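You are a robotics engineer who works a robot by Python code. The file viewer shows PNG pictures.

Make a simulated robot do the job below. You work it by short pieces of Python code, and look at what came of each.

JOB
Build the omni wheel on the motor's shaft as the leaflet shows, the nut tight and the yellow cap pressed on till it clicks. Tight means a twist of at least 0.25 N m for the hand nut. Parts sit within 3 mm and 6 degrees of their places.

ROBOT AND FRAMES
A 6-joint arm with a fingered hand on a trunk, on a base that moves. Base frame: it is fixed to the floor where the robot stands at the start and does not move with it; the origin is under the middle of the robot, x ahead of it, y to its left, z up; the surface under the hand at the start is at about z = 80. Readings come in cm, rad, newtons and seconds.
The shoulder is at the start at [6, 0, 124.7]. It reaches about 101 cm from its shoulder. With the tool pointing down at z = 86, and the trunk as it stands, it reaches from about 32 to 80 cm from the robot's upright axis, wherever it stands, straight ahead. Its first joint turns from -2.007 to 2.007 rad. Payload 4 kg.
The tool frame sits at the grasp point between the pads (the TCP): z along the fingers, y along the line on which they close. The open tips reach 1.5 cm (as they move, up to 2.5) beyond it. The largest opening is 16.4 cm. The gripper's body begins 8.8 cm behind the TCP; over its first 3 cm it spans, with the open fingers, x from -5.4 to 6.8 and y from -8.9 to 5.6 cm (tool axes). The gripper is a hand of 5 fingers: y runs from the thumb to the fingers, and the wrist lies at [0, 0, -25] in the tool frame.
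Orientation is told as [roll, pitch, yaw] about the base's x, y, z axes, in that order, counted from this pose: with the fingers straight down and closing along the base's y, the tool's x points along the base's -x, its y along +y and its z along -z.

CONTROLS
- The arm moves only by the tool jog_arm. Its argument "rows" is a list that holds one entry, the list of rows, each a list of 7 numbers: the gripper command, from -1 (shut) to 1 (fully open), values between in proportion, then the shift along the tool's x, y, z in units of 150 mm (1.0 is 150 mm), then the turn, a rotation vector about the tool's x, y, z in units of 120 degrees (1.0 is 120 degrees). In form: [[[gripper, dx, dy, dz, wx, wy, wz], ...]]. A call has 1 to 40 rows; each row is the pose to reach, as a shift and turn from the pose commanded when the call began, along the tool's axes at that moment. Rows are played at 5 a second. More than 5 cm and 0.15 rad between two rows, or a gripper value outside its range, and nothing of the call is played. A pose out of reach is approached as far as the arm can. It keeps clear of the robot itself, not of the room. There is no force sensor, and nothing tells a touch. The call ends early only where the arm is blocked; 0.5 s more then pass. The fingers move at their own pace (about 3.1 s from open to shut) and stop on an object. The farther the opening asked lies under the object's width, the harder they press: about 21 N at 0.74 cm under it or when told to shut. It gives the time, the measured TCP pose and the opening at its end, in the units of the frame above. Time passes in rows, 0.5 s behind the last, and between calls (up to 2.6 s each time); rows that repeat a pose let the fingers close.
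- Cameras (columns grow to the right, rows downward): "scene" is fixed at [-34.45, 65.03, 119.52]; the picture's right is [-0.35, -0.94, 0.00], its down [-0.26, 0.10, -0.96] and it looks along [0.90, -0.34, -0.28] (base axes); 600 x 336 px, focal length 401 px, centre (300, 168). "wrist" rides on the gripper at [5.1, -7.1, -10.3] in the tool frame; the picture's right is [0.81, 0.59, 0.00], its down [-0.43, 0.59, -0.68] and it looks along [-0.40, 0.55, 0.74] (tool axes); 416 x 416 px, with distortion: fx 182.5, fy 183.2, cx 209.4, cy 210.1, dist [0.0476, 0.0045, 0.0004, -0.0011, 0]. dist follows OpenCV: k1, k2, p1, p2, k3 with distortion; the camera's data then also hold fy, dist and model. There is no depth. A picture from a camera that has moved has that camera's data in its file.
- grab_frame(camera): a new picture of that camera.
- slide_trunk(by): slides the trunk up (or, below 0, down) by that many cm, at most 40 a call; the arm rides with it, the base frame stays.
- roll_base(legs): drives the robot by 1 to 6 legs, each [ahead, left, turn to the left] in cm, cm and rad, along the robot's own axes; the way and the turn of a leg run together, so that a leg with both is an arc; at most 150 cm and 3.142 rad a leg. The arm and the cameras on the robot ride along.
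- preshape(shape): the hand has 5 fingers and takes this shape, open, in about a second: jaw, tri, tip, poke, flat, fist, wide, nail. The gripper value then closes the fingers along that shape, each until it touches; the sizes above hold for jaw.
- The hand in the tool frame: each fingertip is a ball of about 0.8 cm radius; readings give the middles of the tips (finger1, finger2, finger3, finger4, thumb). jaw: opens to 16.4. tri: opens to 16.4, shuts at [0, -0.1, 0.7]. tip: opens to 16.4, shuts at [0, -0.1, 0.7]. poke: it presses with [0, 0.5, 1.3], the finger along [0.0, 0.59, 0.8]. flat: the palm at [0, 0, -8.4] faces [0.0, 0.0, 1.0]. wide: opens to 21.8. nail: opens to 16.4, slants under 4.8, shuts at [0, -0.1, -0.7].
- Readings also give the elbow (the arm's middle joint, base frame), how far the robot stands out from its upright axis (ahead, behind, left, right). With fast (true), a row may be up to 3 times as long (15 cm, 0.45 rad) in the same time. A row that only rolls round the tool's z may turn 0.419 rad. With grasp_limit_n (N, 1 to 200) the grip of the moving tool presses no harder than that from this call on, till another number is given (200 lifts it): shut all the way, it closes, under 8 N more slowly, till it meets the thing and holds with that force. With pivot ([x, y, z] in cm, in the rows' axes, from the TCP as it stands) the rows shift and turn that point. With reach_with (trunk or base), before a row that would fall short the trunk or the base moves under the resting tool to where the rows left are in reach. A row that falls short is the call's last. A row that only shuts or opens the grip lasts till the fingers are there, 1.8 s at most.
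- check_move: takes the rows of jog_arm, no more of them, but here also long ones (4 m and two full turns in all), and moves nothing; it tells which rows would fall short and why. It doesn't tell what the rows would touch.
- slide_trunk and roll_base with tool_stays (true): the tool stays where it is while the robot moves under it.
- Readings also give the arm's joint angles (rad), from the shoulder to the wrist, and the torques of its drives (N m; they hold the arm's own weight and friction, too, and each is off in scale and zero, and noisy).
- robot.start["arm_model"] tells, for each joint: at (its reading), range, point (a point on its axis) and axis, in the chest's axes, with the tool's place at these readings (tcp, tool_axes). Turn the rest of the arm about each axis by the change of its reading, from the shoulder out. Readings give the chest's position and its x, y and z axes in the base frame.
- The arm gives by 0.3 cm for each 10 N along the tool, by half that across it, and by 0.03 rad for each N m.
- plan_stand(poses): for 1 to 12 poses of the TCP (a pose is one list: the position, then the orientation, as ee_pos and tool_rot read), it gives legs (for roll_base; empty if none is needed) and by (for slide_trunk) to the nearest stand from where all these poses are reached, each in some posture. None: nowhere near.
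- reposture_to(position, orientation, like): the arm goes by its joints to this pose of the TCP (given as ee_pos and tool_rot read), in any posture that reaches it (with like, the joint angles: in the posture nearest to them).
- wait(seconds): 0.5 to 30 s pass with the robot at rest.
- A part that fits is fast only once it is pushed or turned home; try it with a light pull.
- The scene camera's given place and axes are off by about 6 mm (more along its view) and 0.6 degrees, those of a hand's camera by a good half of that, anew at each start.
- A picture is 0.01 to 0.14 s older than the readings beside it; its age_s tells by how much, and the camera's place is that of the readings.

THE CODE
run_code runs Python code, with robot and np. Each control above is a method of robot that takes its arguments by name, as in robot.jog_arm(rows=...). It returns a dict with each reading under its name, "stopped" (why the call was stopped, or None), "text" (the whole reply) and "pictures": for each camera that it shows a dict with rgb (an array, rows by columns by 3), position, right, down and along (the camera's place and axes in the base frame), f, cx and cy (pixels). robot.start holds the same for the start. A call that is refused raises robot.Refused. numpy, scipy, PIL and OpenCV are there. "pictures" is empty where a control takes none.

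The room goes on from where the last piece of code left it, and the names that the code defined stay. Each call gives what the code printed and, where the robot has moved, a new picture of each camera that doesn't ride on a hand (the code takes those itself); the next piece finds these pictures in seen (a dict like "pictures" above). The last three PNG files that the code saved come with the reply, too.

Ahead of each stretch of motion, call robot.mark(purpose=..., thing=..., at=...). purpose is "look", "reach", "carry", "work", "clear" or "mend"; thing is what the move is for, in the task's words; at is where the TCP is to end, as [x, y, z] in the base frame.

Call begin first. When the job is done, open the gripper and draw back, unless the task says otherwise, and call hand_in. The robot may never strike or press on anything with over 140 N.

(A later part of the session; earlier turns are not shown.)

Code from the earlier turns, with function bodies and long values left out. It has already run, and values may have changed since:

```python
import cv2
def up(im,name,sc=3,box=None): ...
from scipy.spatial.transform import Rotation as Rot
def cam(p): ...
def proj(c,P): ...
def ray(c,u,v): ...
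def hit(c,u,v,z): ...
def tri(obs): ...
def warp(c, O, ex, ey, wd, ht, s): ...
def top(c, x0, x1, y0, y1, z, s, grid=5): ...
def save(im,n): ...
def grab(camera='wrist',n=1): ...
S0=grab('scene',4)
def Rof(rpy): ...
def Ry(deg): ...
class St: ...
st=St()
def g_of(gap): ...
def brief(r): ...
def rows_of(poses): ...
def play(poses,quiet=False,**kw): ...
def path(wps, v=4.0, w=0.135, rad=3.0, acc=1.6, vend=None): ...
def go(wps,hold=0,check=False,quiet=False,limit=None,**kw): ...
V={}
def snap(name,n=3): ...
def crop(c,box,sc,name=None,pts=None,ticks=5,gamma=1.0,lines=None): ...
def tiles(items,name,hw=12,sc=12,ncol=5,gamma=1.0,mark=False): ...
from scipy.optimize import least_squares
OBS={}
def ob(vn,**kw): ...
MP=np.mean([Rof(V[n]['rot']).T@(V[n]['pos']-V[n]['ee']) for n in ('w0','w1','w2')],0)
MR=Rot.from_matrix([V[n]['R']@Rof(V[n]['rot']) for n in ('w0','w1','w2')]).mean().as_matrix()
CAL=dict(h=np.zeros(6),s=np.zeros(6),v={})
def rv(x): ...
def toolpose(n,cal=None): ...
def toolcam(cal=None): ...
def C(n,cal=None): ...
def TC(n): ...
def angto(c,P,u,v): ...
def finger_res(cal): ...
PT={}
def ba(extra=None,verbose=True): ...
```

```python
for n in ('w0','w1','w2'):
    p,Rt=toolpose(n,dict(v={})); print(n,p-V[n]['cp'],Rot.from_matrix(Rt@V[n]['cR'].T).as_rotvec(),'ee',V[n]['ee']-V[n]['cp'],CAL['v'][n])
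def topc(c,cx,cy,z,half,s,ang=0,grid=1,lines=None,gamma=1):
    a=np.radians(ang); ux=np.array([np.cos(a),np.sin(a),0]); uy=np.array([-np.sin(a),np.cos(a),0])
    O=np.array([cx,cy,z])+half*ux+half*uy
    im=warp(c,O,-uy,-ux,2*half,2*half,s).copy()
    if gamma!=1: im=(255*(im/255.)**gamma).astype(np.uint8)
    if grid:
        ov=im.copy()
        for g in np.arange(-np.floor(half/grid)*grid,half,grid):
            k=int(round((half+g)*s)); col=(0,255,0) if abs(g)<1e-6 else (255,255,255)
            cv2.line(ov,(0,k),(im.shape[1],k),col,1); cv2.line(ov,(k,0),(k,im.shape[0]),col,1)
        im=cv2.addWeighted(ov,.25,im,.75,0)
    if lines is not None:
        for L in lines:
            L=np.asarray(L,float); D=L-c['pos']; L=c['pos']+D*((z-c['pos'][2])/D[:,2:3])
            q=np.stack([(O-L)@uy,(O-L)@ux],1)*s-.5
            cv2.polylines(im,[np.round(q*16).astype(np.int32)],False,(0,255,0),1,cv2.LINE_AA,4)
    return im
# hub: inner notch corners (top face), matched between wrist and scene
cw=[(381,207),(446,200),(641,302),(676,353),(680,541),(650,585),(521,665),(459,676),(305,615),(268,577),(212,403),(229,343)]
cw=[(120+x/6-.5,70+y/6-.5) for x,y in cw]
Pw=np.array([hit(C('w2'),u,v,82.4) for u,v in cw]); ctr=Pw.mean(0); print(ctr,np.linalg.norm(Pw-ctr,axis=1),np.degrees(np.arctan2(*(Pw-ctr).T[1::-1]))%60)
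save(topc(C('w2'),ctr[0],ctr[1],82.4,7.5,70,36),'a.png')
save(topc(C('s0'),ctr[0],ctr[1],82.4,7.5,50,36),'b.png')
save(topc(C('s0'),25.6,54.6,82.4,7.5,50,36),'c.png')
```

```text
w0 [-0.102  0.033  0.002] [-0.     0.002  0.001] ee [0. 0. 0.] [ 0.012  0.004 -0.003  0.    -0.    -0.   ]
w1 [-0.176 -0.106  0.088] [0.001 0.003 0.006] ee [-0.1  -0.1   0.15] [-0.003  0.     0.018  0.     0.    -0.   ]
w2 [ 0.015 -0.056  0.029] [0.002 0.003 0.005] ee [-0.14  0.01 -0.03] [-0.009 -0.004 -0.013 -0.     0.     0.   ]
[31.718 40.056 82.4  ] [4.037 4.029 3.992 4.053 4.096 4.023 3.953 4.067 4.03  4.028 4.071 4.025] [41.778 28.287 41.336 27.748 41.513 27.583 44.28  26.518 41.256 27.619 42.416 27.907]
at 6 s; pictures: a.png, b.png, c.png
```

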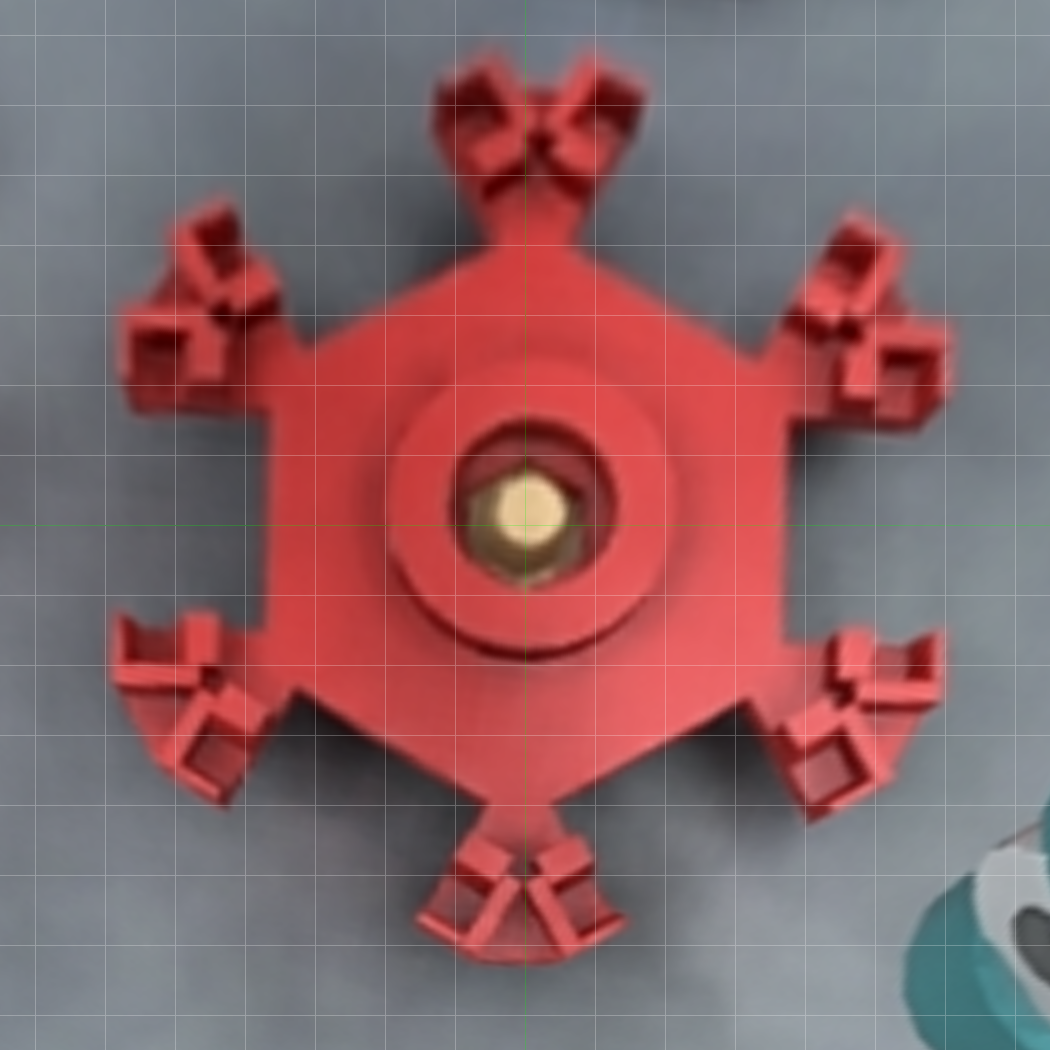

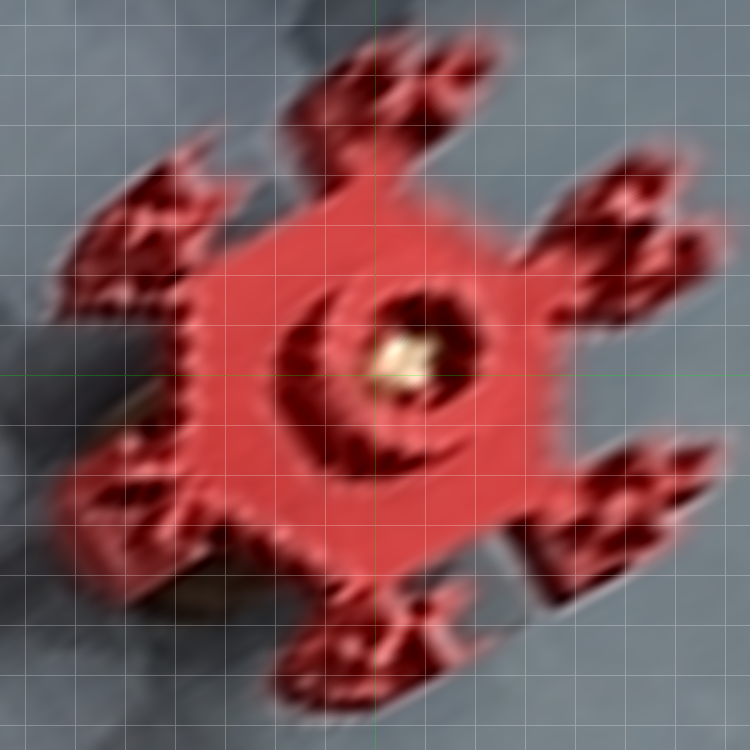

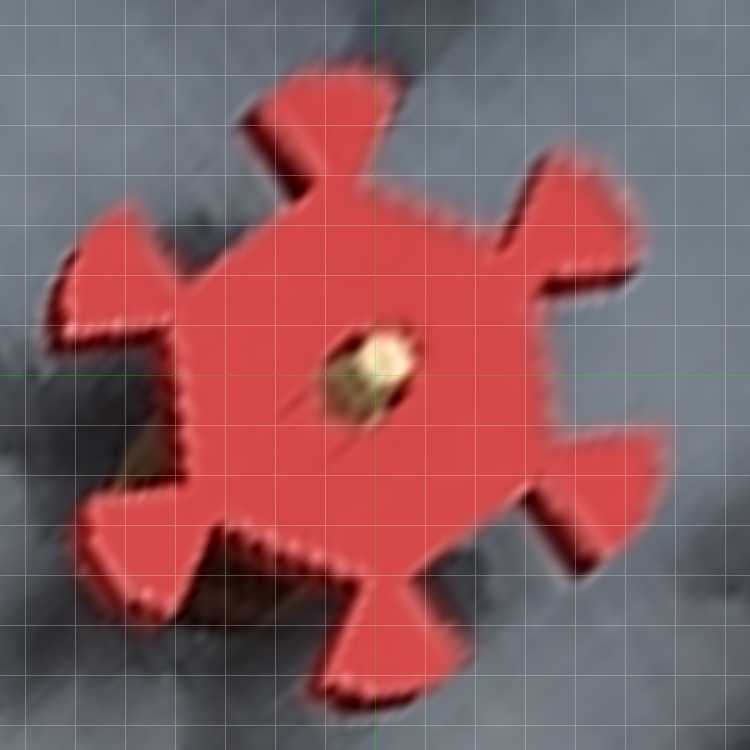

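```python
from scipy.ndimage import map_coordinates
def samp(im,uv):
    return np.stack([map_coordinates(im[...,k].astype(float),[uv[...,1],uv[...,0]],order=1,mode='nearest') for k in range(3)],-1)
def edges(c,P,N,rng=2.5,minc=25,ok=None):
    # P points, N outward 3D directions, (n,3); returns measured uv, image normal, validity
    T=N[1]; N=N[0]
    uv=proj(c,P); t=proj(c,P+.02*T)-uv; t/=np.linalg.norm(t,axis=1,keepdims=True)
    n=np.stack([t[:,1],-t[:,0]],1); n*=np.sign(np.sum(n*(proj(c,P+.02*N)-uv),1))[:,None]
    s=np.arange(-rng,rng+.01,.125); pr=samp(c['rgb'],uv[:,None]+s[None,:,None]*n[:,None])
    a=pr[:,:3].mean(1); b=pr[:,-3:].mean(1); d=b-a; con=np.linalg.norm(d,axis=1)
    al=np.sum((pr-a[:,None])*d[:,None],2)/np.maximum(con,1)[:,None]**2
    off=np.zeros(len(P)); good=con>minc
    for i in range(len(P)):
        k=np.where((al[i,:-1]<.5)&(al[i,1:]>=.5))[0]
        if len(k)==0: good[i]=False; continue
        k=k[0]; off[i]=s[k]+(.5-al[i,k])/(al[i,k+1]-al[i,k])*.125
    H,W=c['rgb'].shape[:2]; good&=(uv[:,0]>3)&(uv[:,0]<W-4)&(uv[:,1]>3)&(uv[:,1]<H-4)
    if ok is not None: good&=ok(a,b)
    return uv+off[:,None]*n,n,good
def teal(b): return (b[:,1]-b[:,0]>18)&(b[:,1]>b[:,2]-14)
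isred=lambda a:(a[:,0]-a[:,1]>70)
isblue=lambda a:(a[:,2]-a[:,0]>80)
okred=lambda a,b:isred(a)&~teal(b)
okblue=lambda a,b:isblue(a)&~teal(b)
def efit(cams,model,x0,sig,ok=None,rngs=(4,3,2.5,2,2),minc=25,pr=True,xp=None):
    x=np.array(x0,float); sig=np.array(sig,float); xp=np.array(x0 if xp is None else xp,float)
    for rg in rngs:
        M=[]
        for c in cams:
            P,N,T=model(x,c); M.append(edges(c,P,(N,T),rg,minc,ok))
        def f(x):
            r=[]
            for c,(m,n,g) in zip(cams,M):
                r.append((np.sum((proj(c,model(x,c)[0])-m)*n,1)/.3)[g])
            return np.concatenate(r+[(x-xp)/sig])
        s=least_squares(f,x,loss='cauchy',f_scale=1.5,x_scale=sig); x=s.x
    r=s.fun[:-len(x)]*.3
    if pr: print('fit',x,'n',len(r),'med',round(float(np.median(np.abs(r))),3) if len(r) else None,'sd',np.sqrt(np.diag(np.linalg.pinv(s.jac.T@s.jac))))
    efit.M=M
    return x
def plate_pts(ap=3.7,hw=1.6,Ro=6.15,full=False):
    P=[];N=[];T=[]
    for k in range(6):
        a=np.radians(30+60*k); n=np.array([np.cos(a),np.sin(a),0]); t=np.array([-n[1],n[0],0])
        for q in np.linspace(-1.25,1.25,11): P.append(n*ap+t*q);N.append(n);T.append(t)
        for sg in (-1,1):
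            for q in (np.linspace(4,5.6,7) if full else [3.95,4.1]): P.append(n*q+t*hw*sg);N.append(-t*sg);T.append(n)
        if full:
            for q in np.radians(np.linspace(-11,11,9)+60*k): P.append(Ro*np.array([np.cos(q),np.sin(q),0]));N.append(P[-1]/Ro);T.append(np.array([-np.sin(q),np.cos(q),0]))
    return np.array(P),np.array(N),np.array(T)
def plateR(x): return rv(np.radians([x[4],x[5],0]))@rv([0,0,np.radians(x[3])])
def plate_model(full=False):
    def m(x,c):  # x,y,z(top face),angle,tiltx,tilty,ap,hw,Ro
        P,N,T=plate_pts(*x[6:9],full=full); R=plateR(x)
        return P@R.T+x[:3],N@R.T,T@R.T
    return m
xh=efit([C('w2'),C('s0')],plate_model(),[31.72,40.05,82.35,34.8,0,0,3.7,1.6,6.15],[1,1,1,5,.01,.01,.2,.2,.01],okred)
xrc=efit([C('s0'),C('w2')],plate_model(True),[25.65,54.85,82.35,42,0,0,3.7,1.6,6.15],[1,1,1,5,.01,.01,.2,.2,.2],okred)
xbh=efit([C('w2'),C('s0'),C('w0')],plate_model(),[46.38,46.14,82.35,35,0,0,3.7,1.6,6.15],[1,1,1,5,.01,.01,.2,.2,.01],okblue)
AX=np.array([46.02,21.15])
def circ(cx,cy,z,r,n=60,ph=0): 
    a=np.linspace(0,2*np.pi,n+1)+np.radians(ph); return np.stack([cx+r*np.cos(a),cy+r*np.sin(a),z+0*a],1)
def motor_lines():
    return [circ(*AX,80.8,2.4),circ(*AX,84.2,2.4),circ(*AX,85,2.2),circ(*AX,85,.92,6,22.55),circ(*AX,89.6,.92,6,22.55),circ(*AX,90.2,.7,6,22.55),circ(*AX,93.2,.4),circ(*AX,80.8,5.48*2**.5,4,67.55)]
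crop(C('w1'),(165,80,265,190),10,'a.png',lines=[proj(C('w1'),L) for L in motor_lines()])
crop(C('s0'),(315,155,385,230),14,'b.png',lines=[proj(C('s0'),L) for L in motor_lines()])
crop(C('w0'),(205,110,290,190),12,'c.png',lines=[proj(C('w0'),L) for L in motor_lines()])
```

```text
fit [31.774 40.058 82.28  34.8   -0.001 -0.001  3.717  1.602  6.15 ] n 179 med 0.17 sd [0.009 0.006 0.016 0.098 0.01  0.01  0.005 0.008 0.01 ]
fit [25.484 54.738 82.306 43.561 -0.    -0.003  3.723  1.591  6.255] n 255 med 0.191 sd [0.011 0.008 0.008 0.089 0.01  0.011 0.01  0.009 0.011]
fit [46.407 46.196 82.383 33.682 -0.001 -0.002  3.71   1.671  6.15 ] n 218 med 0.183 sd [0.02  0.012 0.015 0.314 0.01  0.01  0.008 0.025 0.01 ]
at 6 s; pictures: a.png, b.png, c.png
```

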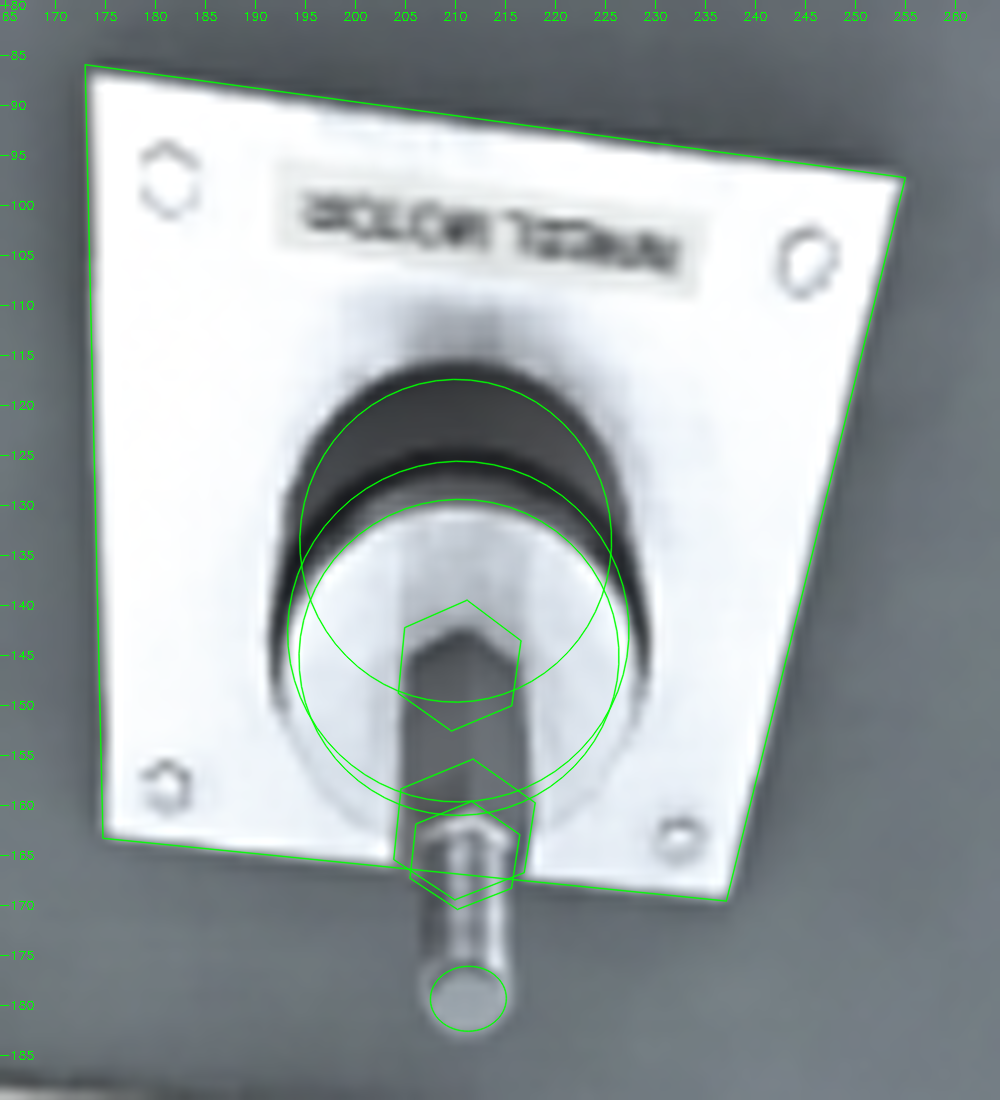

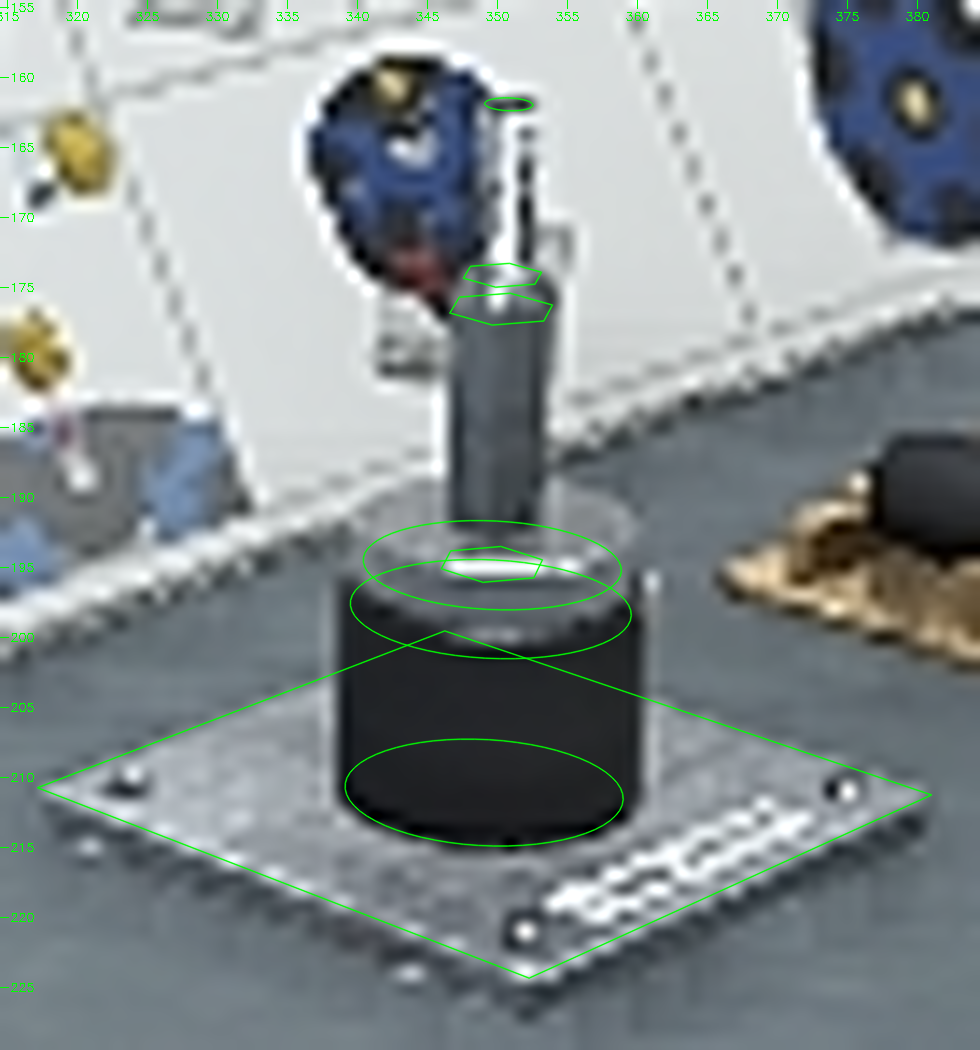

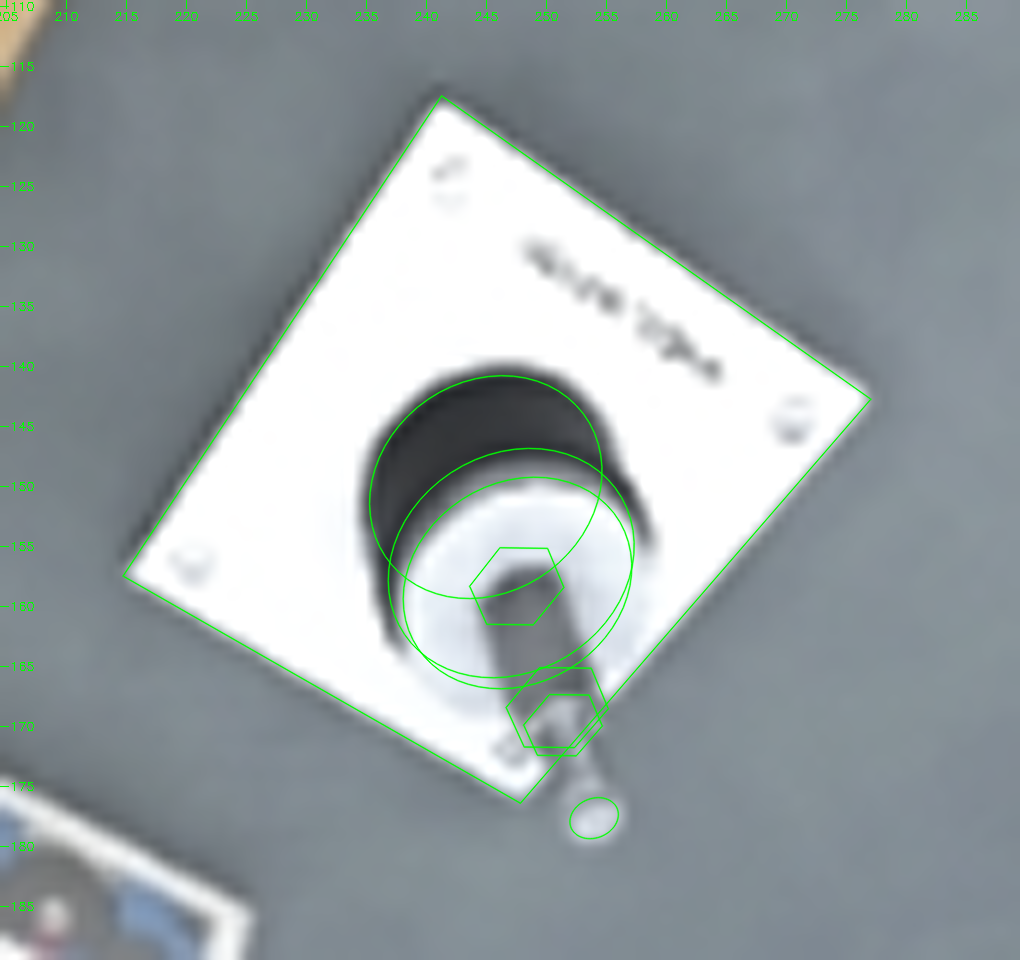

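```python
def u2(deg): return np.array([np.cos(np.radians(deg)),np.sin(np.radians(deg))])
yaw=34.8-60-.25
t=xh[:2]+1.39*u2(yaw+90)+[.05,.04]
r=go([(t[0],t[1],82.75,yaw,12.0)],v=1.6,acc=.8,vend=.5)
c=snap('w3'); print(r['fingertips'])
up(c['rgb'],'a.png',3)
x=efit([TC('w3')],plate_model(),[0,-1.39,.45,0,0,0,3.71,1.6,6.25],[1,1,1,5,3,3,.001,.001,.001],okred)
```

```text
t 7.8 stop None pos [32.19, 41.27, 82.61] err [-0.232 -0.083 -0.14 ] rot [-0.003, 0.003, -0.443] drot [-0.001  0.004  0.001] gap 12.26 q [-1.002, 0.888, 0.0, 1.868, 0.012, 0.386, -0.14] tq [0.06, -21.18, 0.15, -6.08, -0.1, 0.04, -0.02]
[[11.03, -3.59, -0.78], [4.04, 5.56, 0.74], [-3.97, 5.49, 0.73], [-10.94, -3.55, -0.73], [0.03, -6.83, 0.71]]
fit [-0.054 -1.35   0.491  0.205 -0.052 -0.341  3.71   1.6    6.25 ] n 90 med 0.091 sd [0.006 0.007 0.013 0.092 0.154 0.152 0.001 0.001 0.001]
at 8 s; pictures: scene, a.png
```

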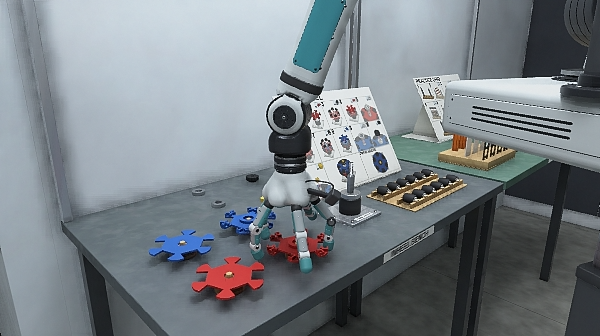

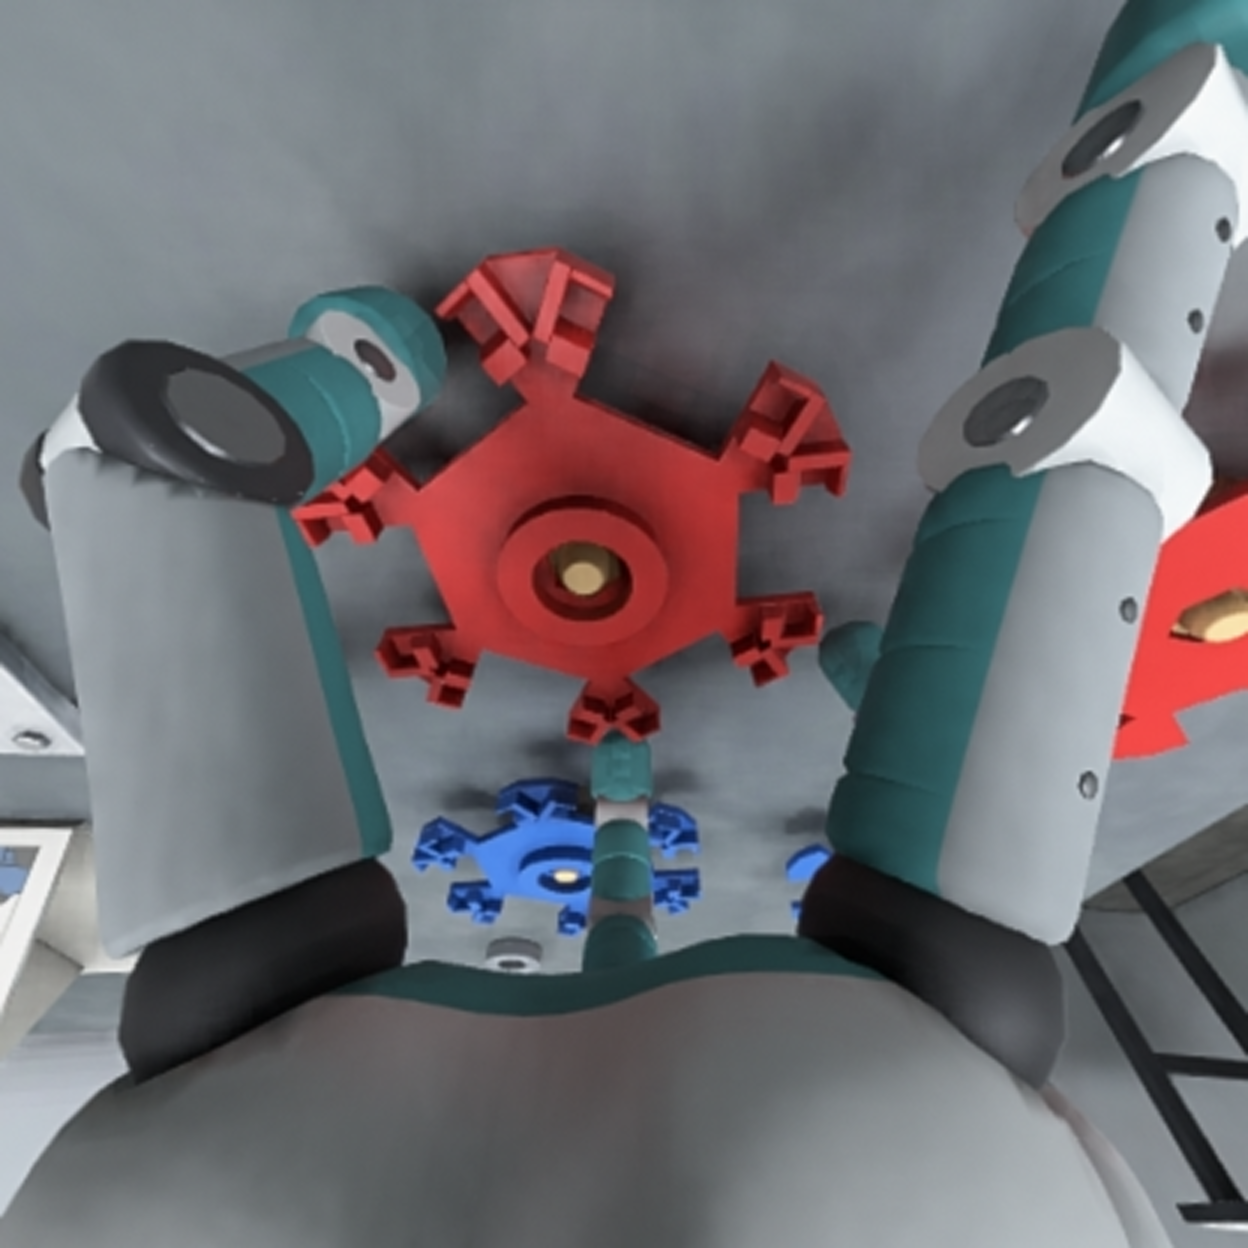

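```python
def grip(gap,n=2,limit=None,quiet=False):
    return play([(st.p,st.R,gap)]*n,quiet=quiet,**({} if limit is None else dict(grasp_limit_n=limit)))
r=grip(9.2,2,12); print(r['fingertips'])
c=snap('w4')
x=efit([TC('w4')],plate_model(),[0,-1.39,.45,0,0,0,3.71,1.6,6.25],[1,1,1,5,3,3,.001,.001,.001],okred)
up(c['rgb'],'a.png',3)
```

```text
t 9.5 stop None pos [32.23, 41.26, 82.59] err [-0.192 -0.093 -0.16 ] rot [-0.001, 0.003, -0.443] drot [0.    0.003 0.001] gap 9.68 q [-1.0, 0.888, 0.0, 1.868, 0.012, 0.386, -0.14] tq [0.18, -21.44, 0.1, -6.21, -0.09, 0.12, -0.05]
[[9.82, -3.12, 0.13], [3.23, 4.53, 0.62], [-3.21, 4.45, 0.61], [-9.64, -3.12, 0.15], [-0.02, -5.75, 0.68]]
fit [ 0.002 -1.592  0.423 -0.03  -0.565 -0.293  3.71   1.6    6.25 ] n 77 med 0.068 sd [0.007 0.008 0.014 0.088 0.161 0.164 0.001 0.001 0.001]
at 9 s; pictures: scene, a.png
```

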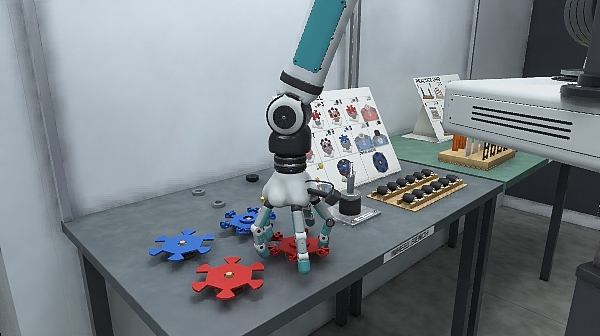

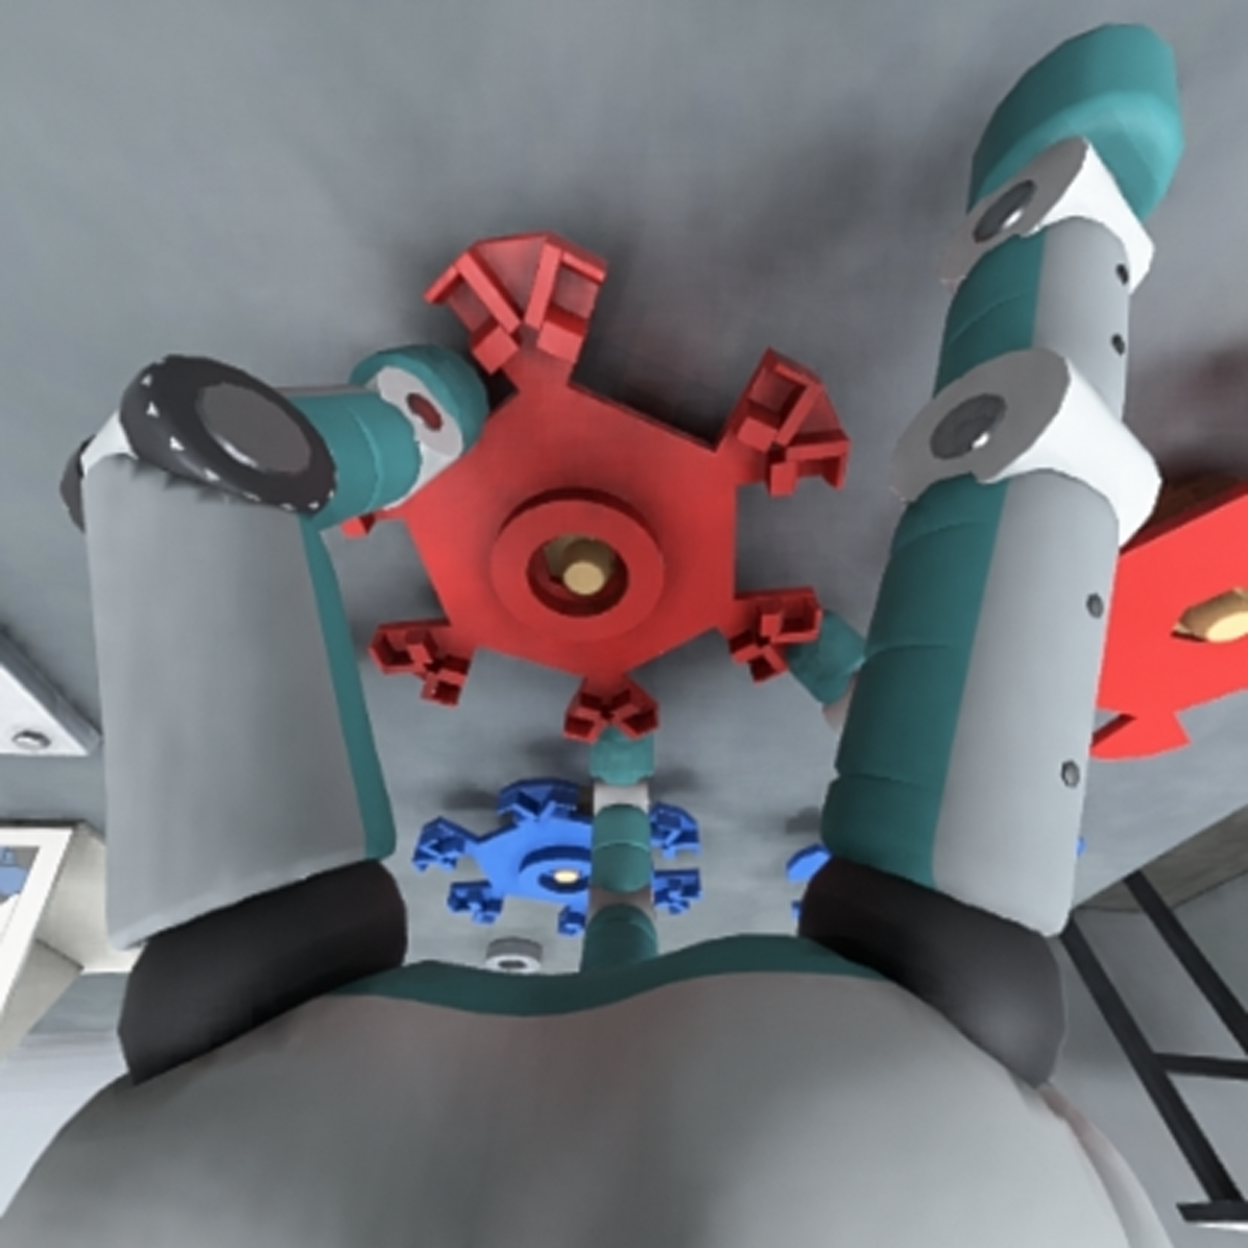

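```python
yaw=22.55-60-.1
t=AX+1.59*u2(yaw+90)+[.1,.05]
robot.mark(purpose='carry',thing='red hub plate',at=[t[0],t[1],86.5])
p=st.p
r=go([(p[0],p[1],88,st.yaw,9.2),(35,37.5,96.5,st.yaw-3,9.2),(t[0],t[1],96.5,yaw,9.2),(t[0],t[1],95,yaw,9.2)],rad=[3,5,1.5],v=3.5,acc=.9,vend=.8,hold=1)
c=snap('w5'); up(c['rgb'],'a.png',3)
xin=efit([TC('w5')],plate_model(),x,[1,1,1,5,3,3,.001,.001,.001],okred)
```

```text
t 12.6 stop None pos [47.05, 22.36, 95.15] err [-0.039 -0.101  0.15 ] rot [-0.001, -0.001, -0.651] drot [-0.001 -0.     0.004] gap 9.71 q [-0.497, 0.555, 0.0, 2.035, 0.0, 0.55, -0.424] tq [-0.09, -18.65, 0.11, -7.67, -0.19, 0.02, 0.02]
fit [ 0.016 -1.648  0.467  0.232 -1.155 -1.064  3.71   1.6    6.25 ] n 75 med 0.115 sd [0.007 0.014 0.018 0.15  0.24  0.291 0.001 0.001 0.001]
at 13 s; pictures: scene, a.png
```

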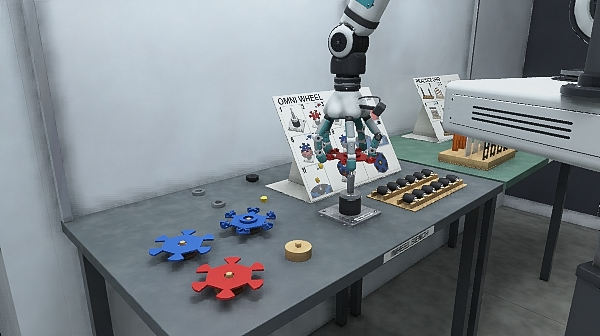

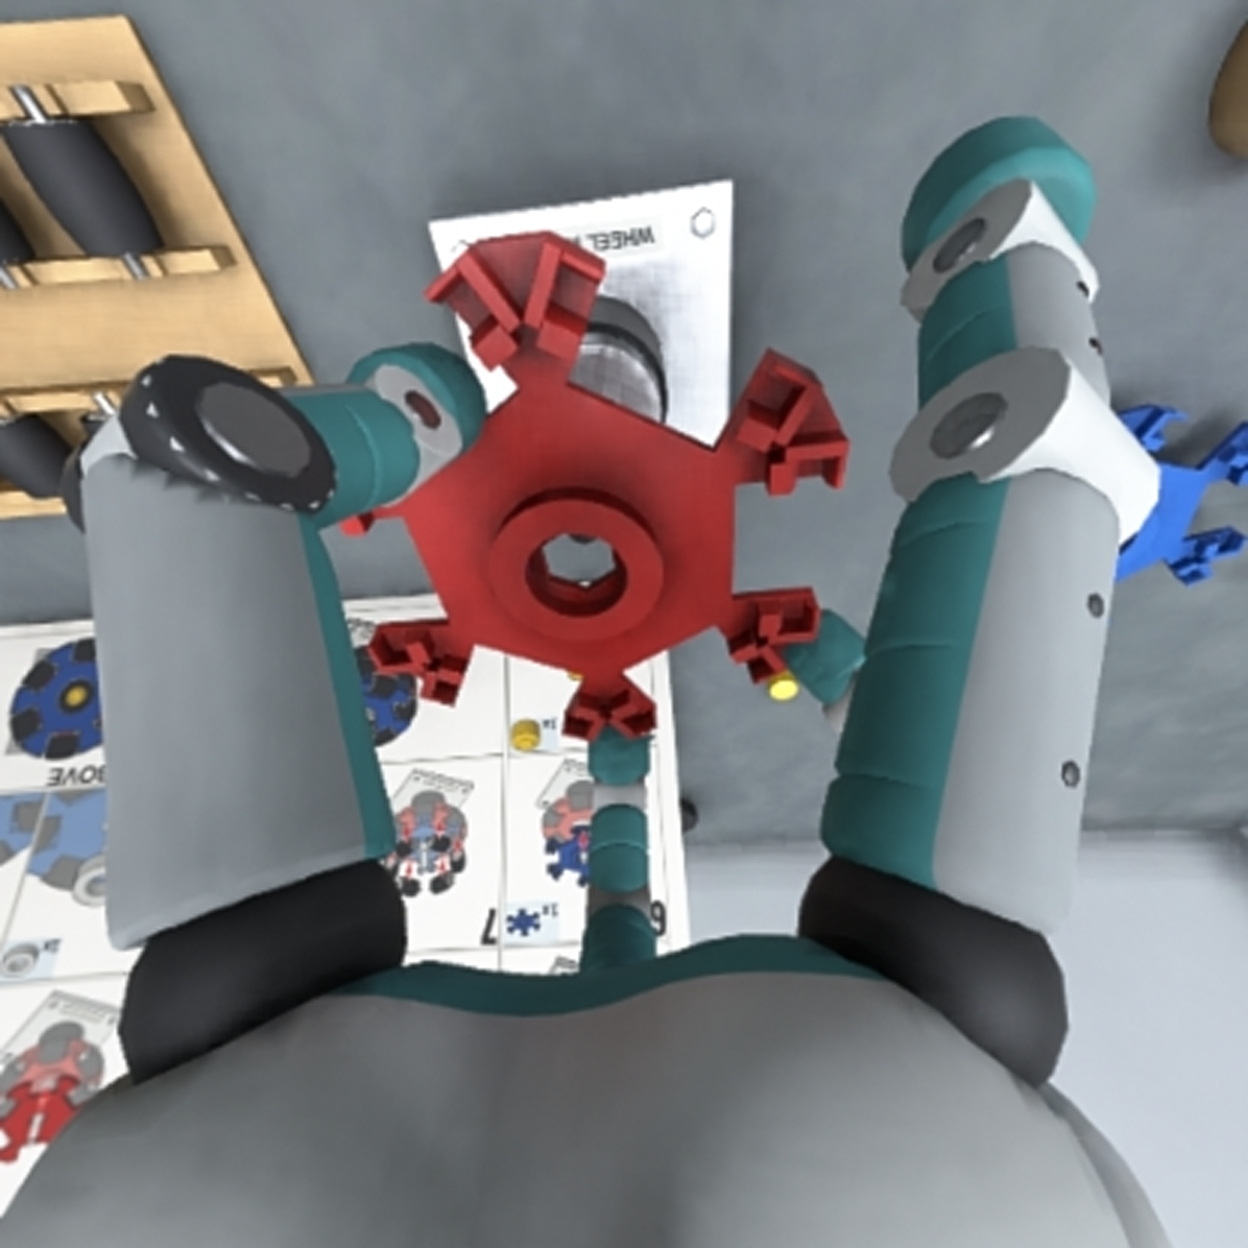

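```python
print(st.r['fingertips'])
def sq_model(x,c):  # x,y,z,angle,half
    P=[];N=[];T=[]
    for k in range(4):
        a=np.radians(x[3]+90*k); n=np.array([np.cos(a),np.sin(a),0]); t=np.array([-n[1],n[0],0])
        for q in np.linspace(-5.1,5.1,35): P.append(x[:3]+n*x[4]+t*q);N.append(n);T.append(t)
    return np.array(P),np.array(N),np.array(T)
grey=lambda b:(np.ptp(b,axis=1)<28)
okwhite=lambda a,b:(a.min(1)>165)&grey(a)&grey(b)&(b.max(1)<150)
for n in ('w0','w1'): xm=efit([C(n)],sq_model,[*AX,80.79,22.55,5.45],[1,1,.001,3,.2],okwhite)
xm=efit([C('w5')],sq_model,[*AX,80.79,22.55,xm[4]],[1,1,1,3,.001],okwhite)
p,Rt=toolpose('w5'); print('hub',p+Rt@xin[:3],'yaw',np.degrees(np.arctan2(-Rt[1,0],-Rt[0,0])))
def plate_lines(x,zs=(0,),ph=0):
    L=[];R=plateR(x)
    for z in zs:
        P=[]
        for k in range(6):
            a=np.radians(30+60*k); n=np.array([np.cos(a),np.sin(a),0]); t=np.array([-n[1],n[0],0])
            P+=[n*6.04-t*1.6,n*3.71-t*1.6,n*3.71+t*1.6,n*6.04+t*1.6,6.25*np.r_[u2(60*k+60),0]]
        L.append((np.array(P+P[:1])+[0,0,z])@R.T+x[:3]); L.append(circ(0,0,z,.97,6,ph)@R.T+x[:3])
    return L
cc=C('w5')
crop(cc,(115,50,295,260),6,'a.png',ticks=10,lines=[proj(TC('w5'),L) for L in plate_lines(xin)]+[proj(cc,circ(*xm[:2],xm[2]+12.42,.5)),proj(cc,circ(*xm[:3],xm[4]*2**.5,4,xm[3]+45))])
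crop(cc,(170,165,220,210),18,'b.png',lines=[proj(TC('w5'),L) for L in plate_lines(xin,(0,.3))]+[proj(cc,circ(*xm[:2],xm[2]+12.42,.5))])
V['s5']=grab('scene',3); crop(C('s5'),(305,130,395,200),12,'c.png',lines=[proj(C('s5'),L@Rt.T+p) for L in plate_lines(xin)])
```

```text
[[8.89, -2.95, 0.52], [3.21, 4.44, 0.6], [-3.26, 4.32, 0.65], [-8.85, -2.93, 0.5], [-0.02, -5.75, 0.68]]
fit [45.992 21.171 80.79  22.831  5.464] n 133 med 0.046 sd [0.009 0.011 0.001 0.131 0.007]
fit [46.015 21.164 80.79  22.819  5.427] n 132 med 0.07 sd [0.006 0.006 0.001 0.074 0.004]
fit [46.139 21.17  80.792 22.931  5.427] n 69 med 0.072 sd [0.006 0.008 0.038 0.075 0.001]
hub [46.044 21.047 94.705] yaw -37.10544812524617
at 13 s; pictures: a.png, b.png, c.png
```

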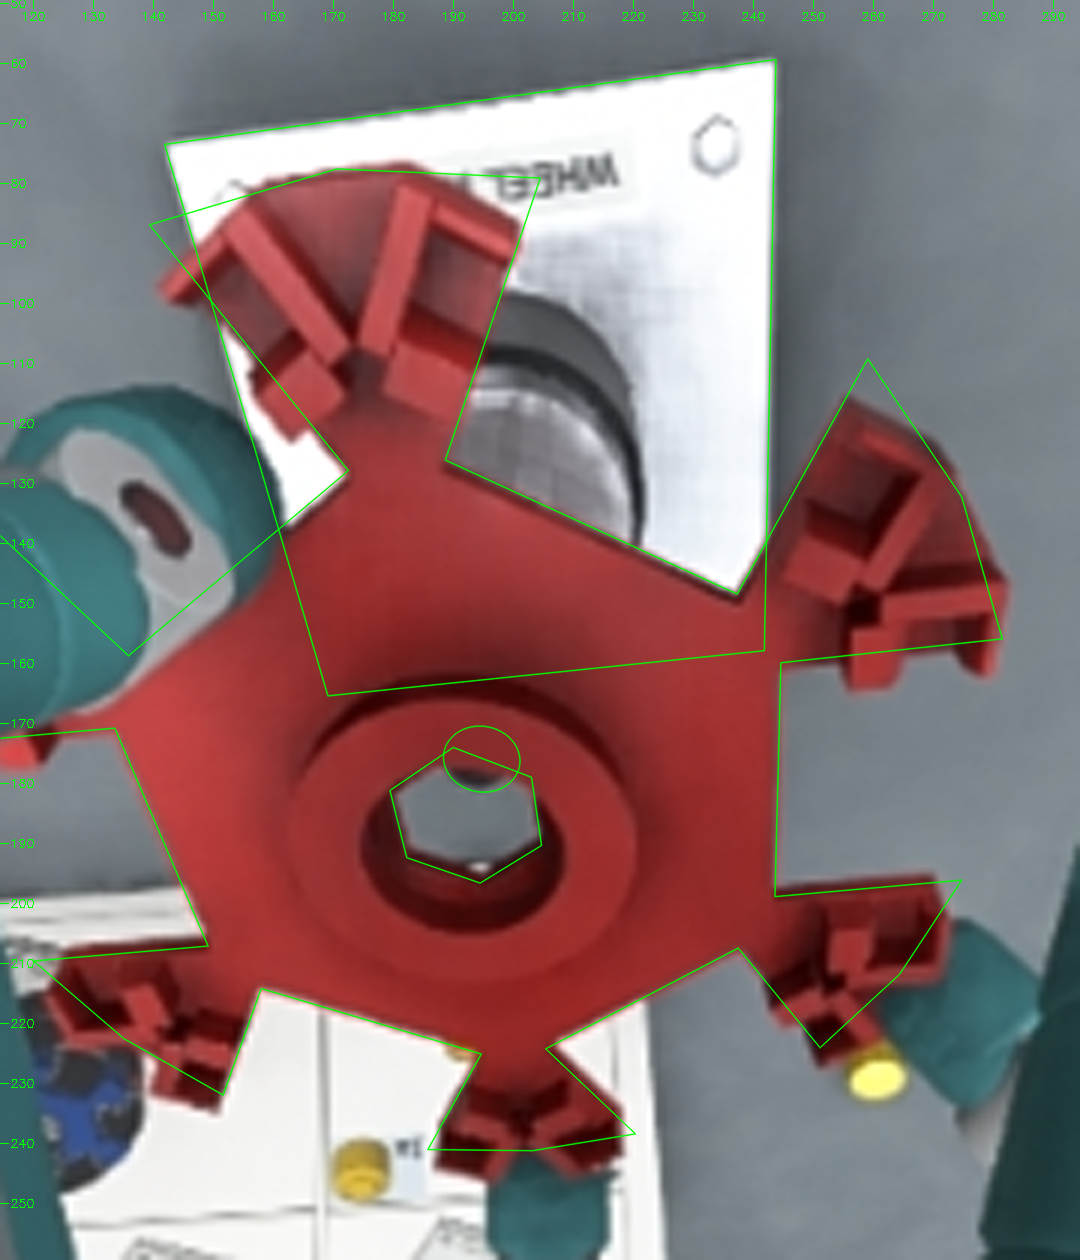

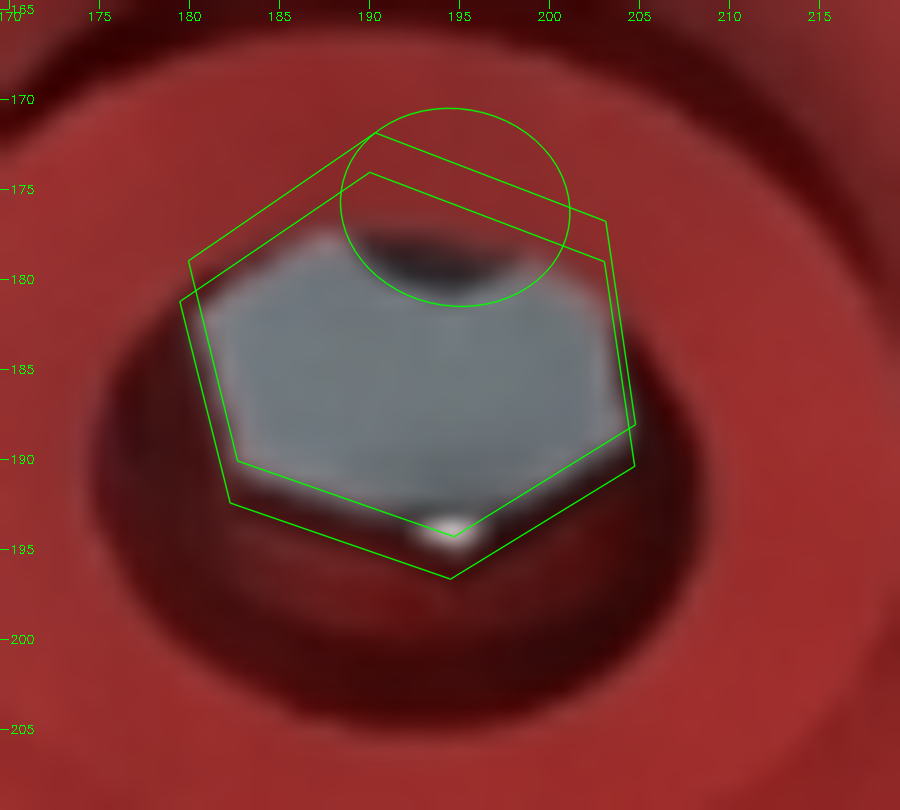

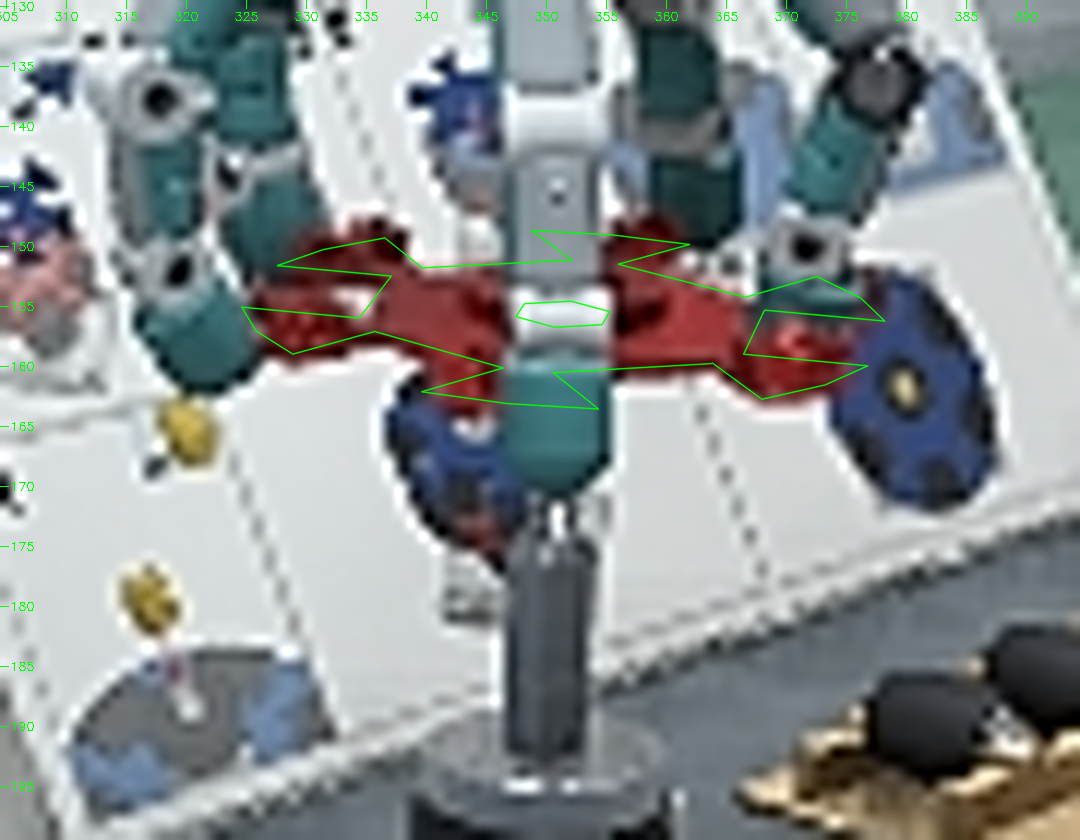

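```python
t=st.p[:2]+[.08,.10]
r=go([(t[0],t[1],94.3,yaw,9.2),(t[0],t[1],91.6,yaw,9.2)],v=1,acc=.5,rad=.3,hold=1)
c=snap('w6')
xin=efit([TC('w6')],plate_model(),xin,[1,1,1,5,3,3,.001,.001,.001],okred)
xm=efit([C('w6')],sq_model,[*AX,80.79,22.85,5.43],[1,1,1,3,.001],okwhite)
p,Rt=toolpose('w6'); print('hub',p+Rt@xin[:3],'yaw',np.degrees(np.arctan2(-Rt[1,0],-Rt[0,0])))
cc=C('w6')
def shaft_lines(a,dz=0): return [circ(*a,93.2+dz,.5),circ(*a,90.3+dz,.65,6,22.85),circ(*a,89.7+dz,.88,6,22.85)]
up(c['rgb'],'a.png',2.5)
crop(cc,(165,160,225,225),15,'b.png',lines=[proj(TC('w6'),L) for L in plate_lines(xin,(0,))]+[proj(cc,L) for L in shaft_lines(xm[:2],xm[2]-80.79)],gamma=.7)
```

```text
t 14.3 stop None pos [47.04, 22.43, 91.52] err [-0.129 -0.131 -0.08 ] rot [0.001, -0.002, -0.651] drot [-0.    -0.002  0.004] gap 9.72 q [-0.499, 0.639, 0.0, 2.018, 0.0, 0.482, -0.421] tq [0.34, -19.3, 0.12, -7.08, -0.07, 0.04, -0.05]
fit [ 0.016 -1.665  0.465  0.114 -1.155 -1.057  3.71   1.599  6.25 ] n 77 med 0.207 sd [0.008 0.011 0.018 0.144 0.228 0.258 0.001 0.001 0.001]
fit [46.157 21.195 80.777 22.819  5.43 ] n 62 med 0.09 sd [0.006 0.007 0.027 0.073 0.001]
hub [46.034 21.173 91.224] yaw -37.19272502259806
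at 14 s; pictures: scene, a.png, b.png
```

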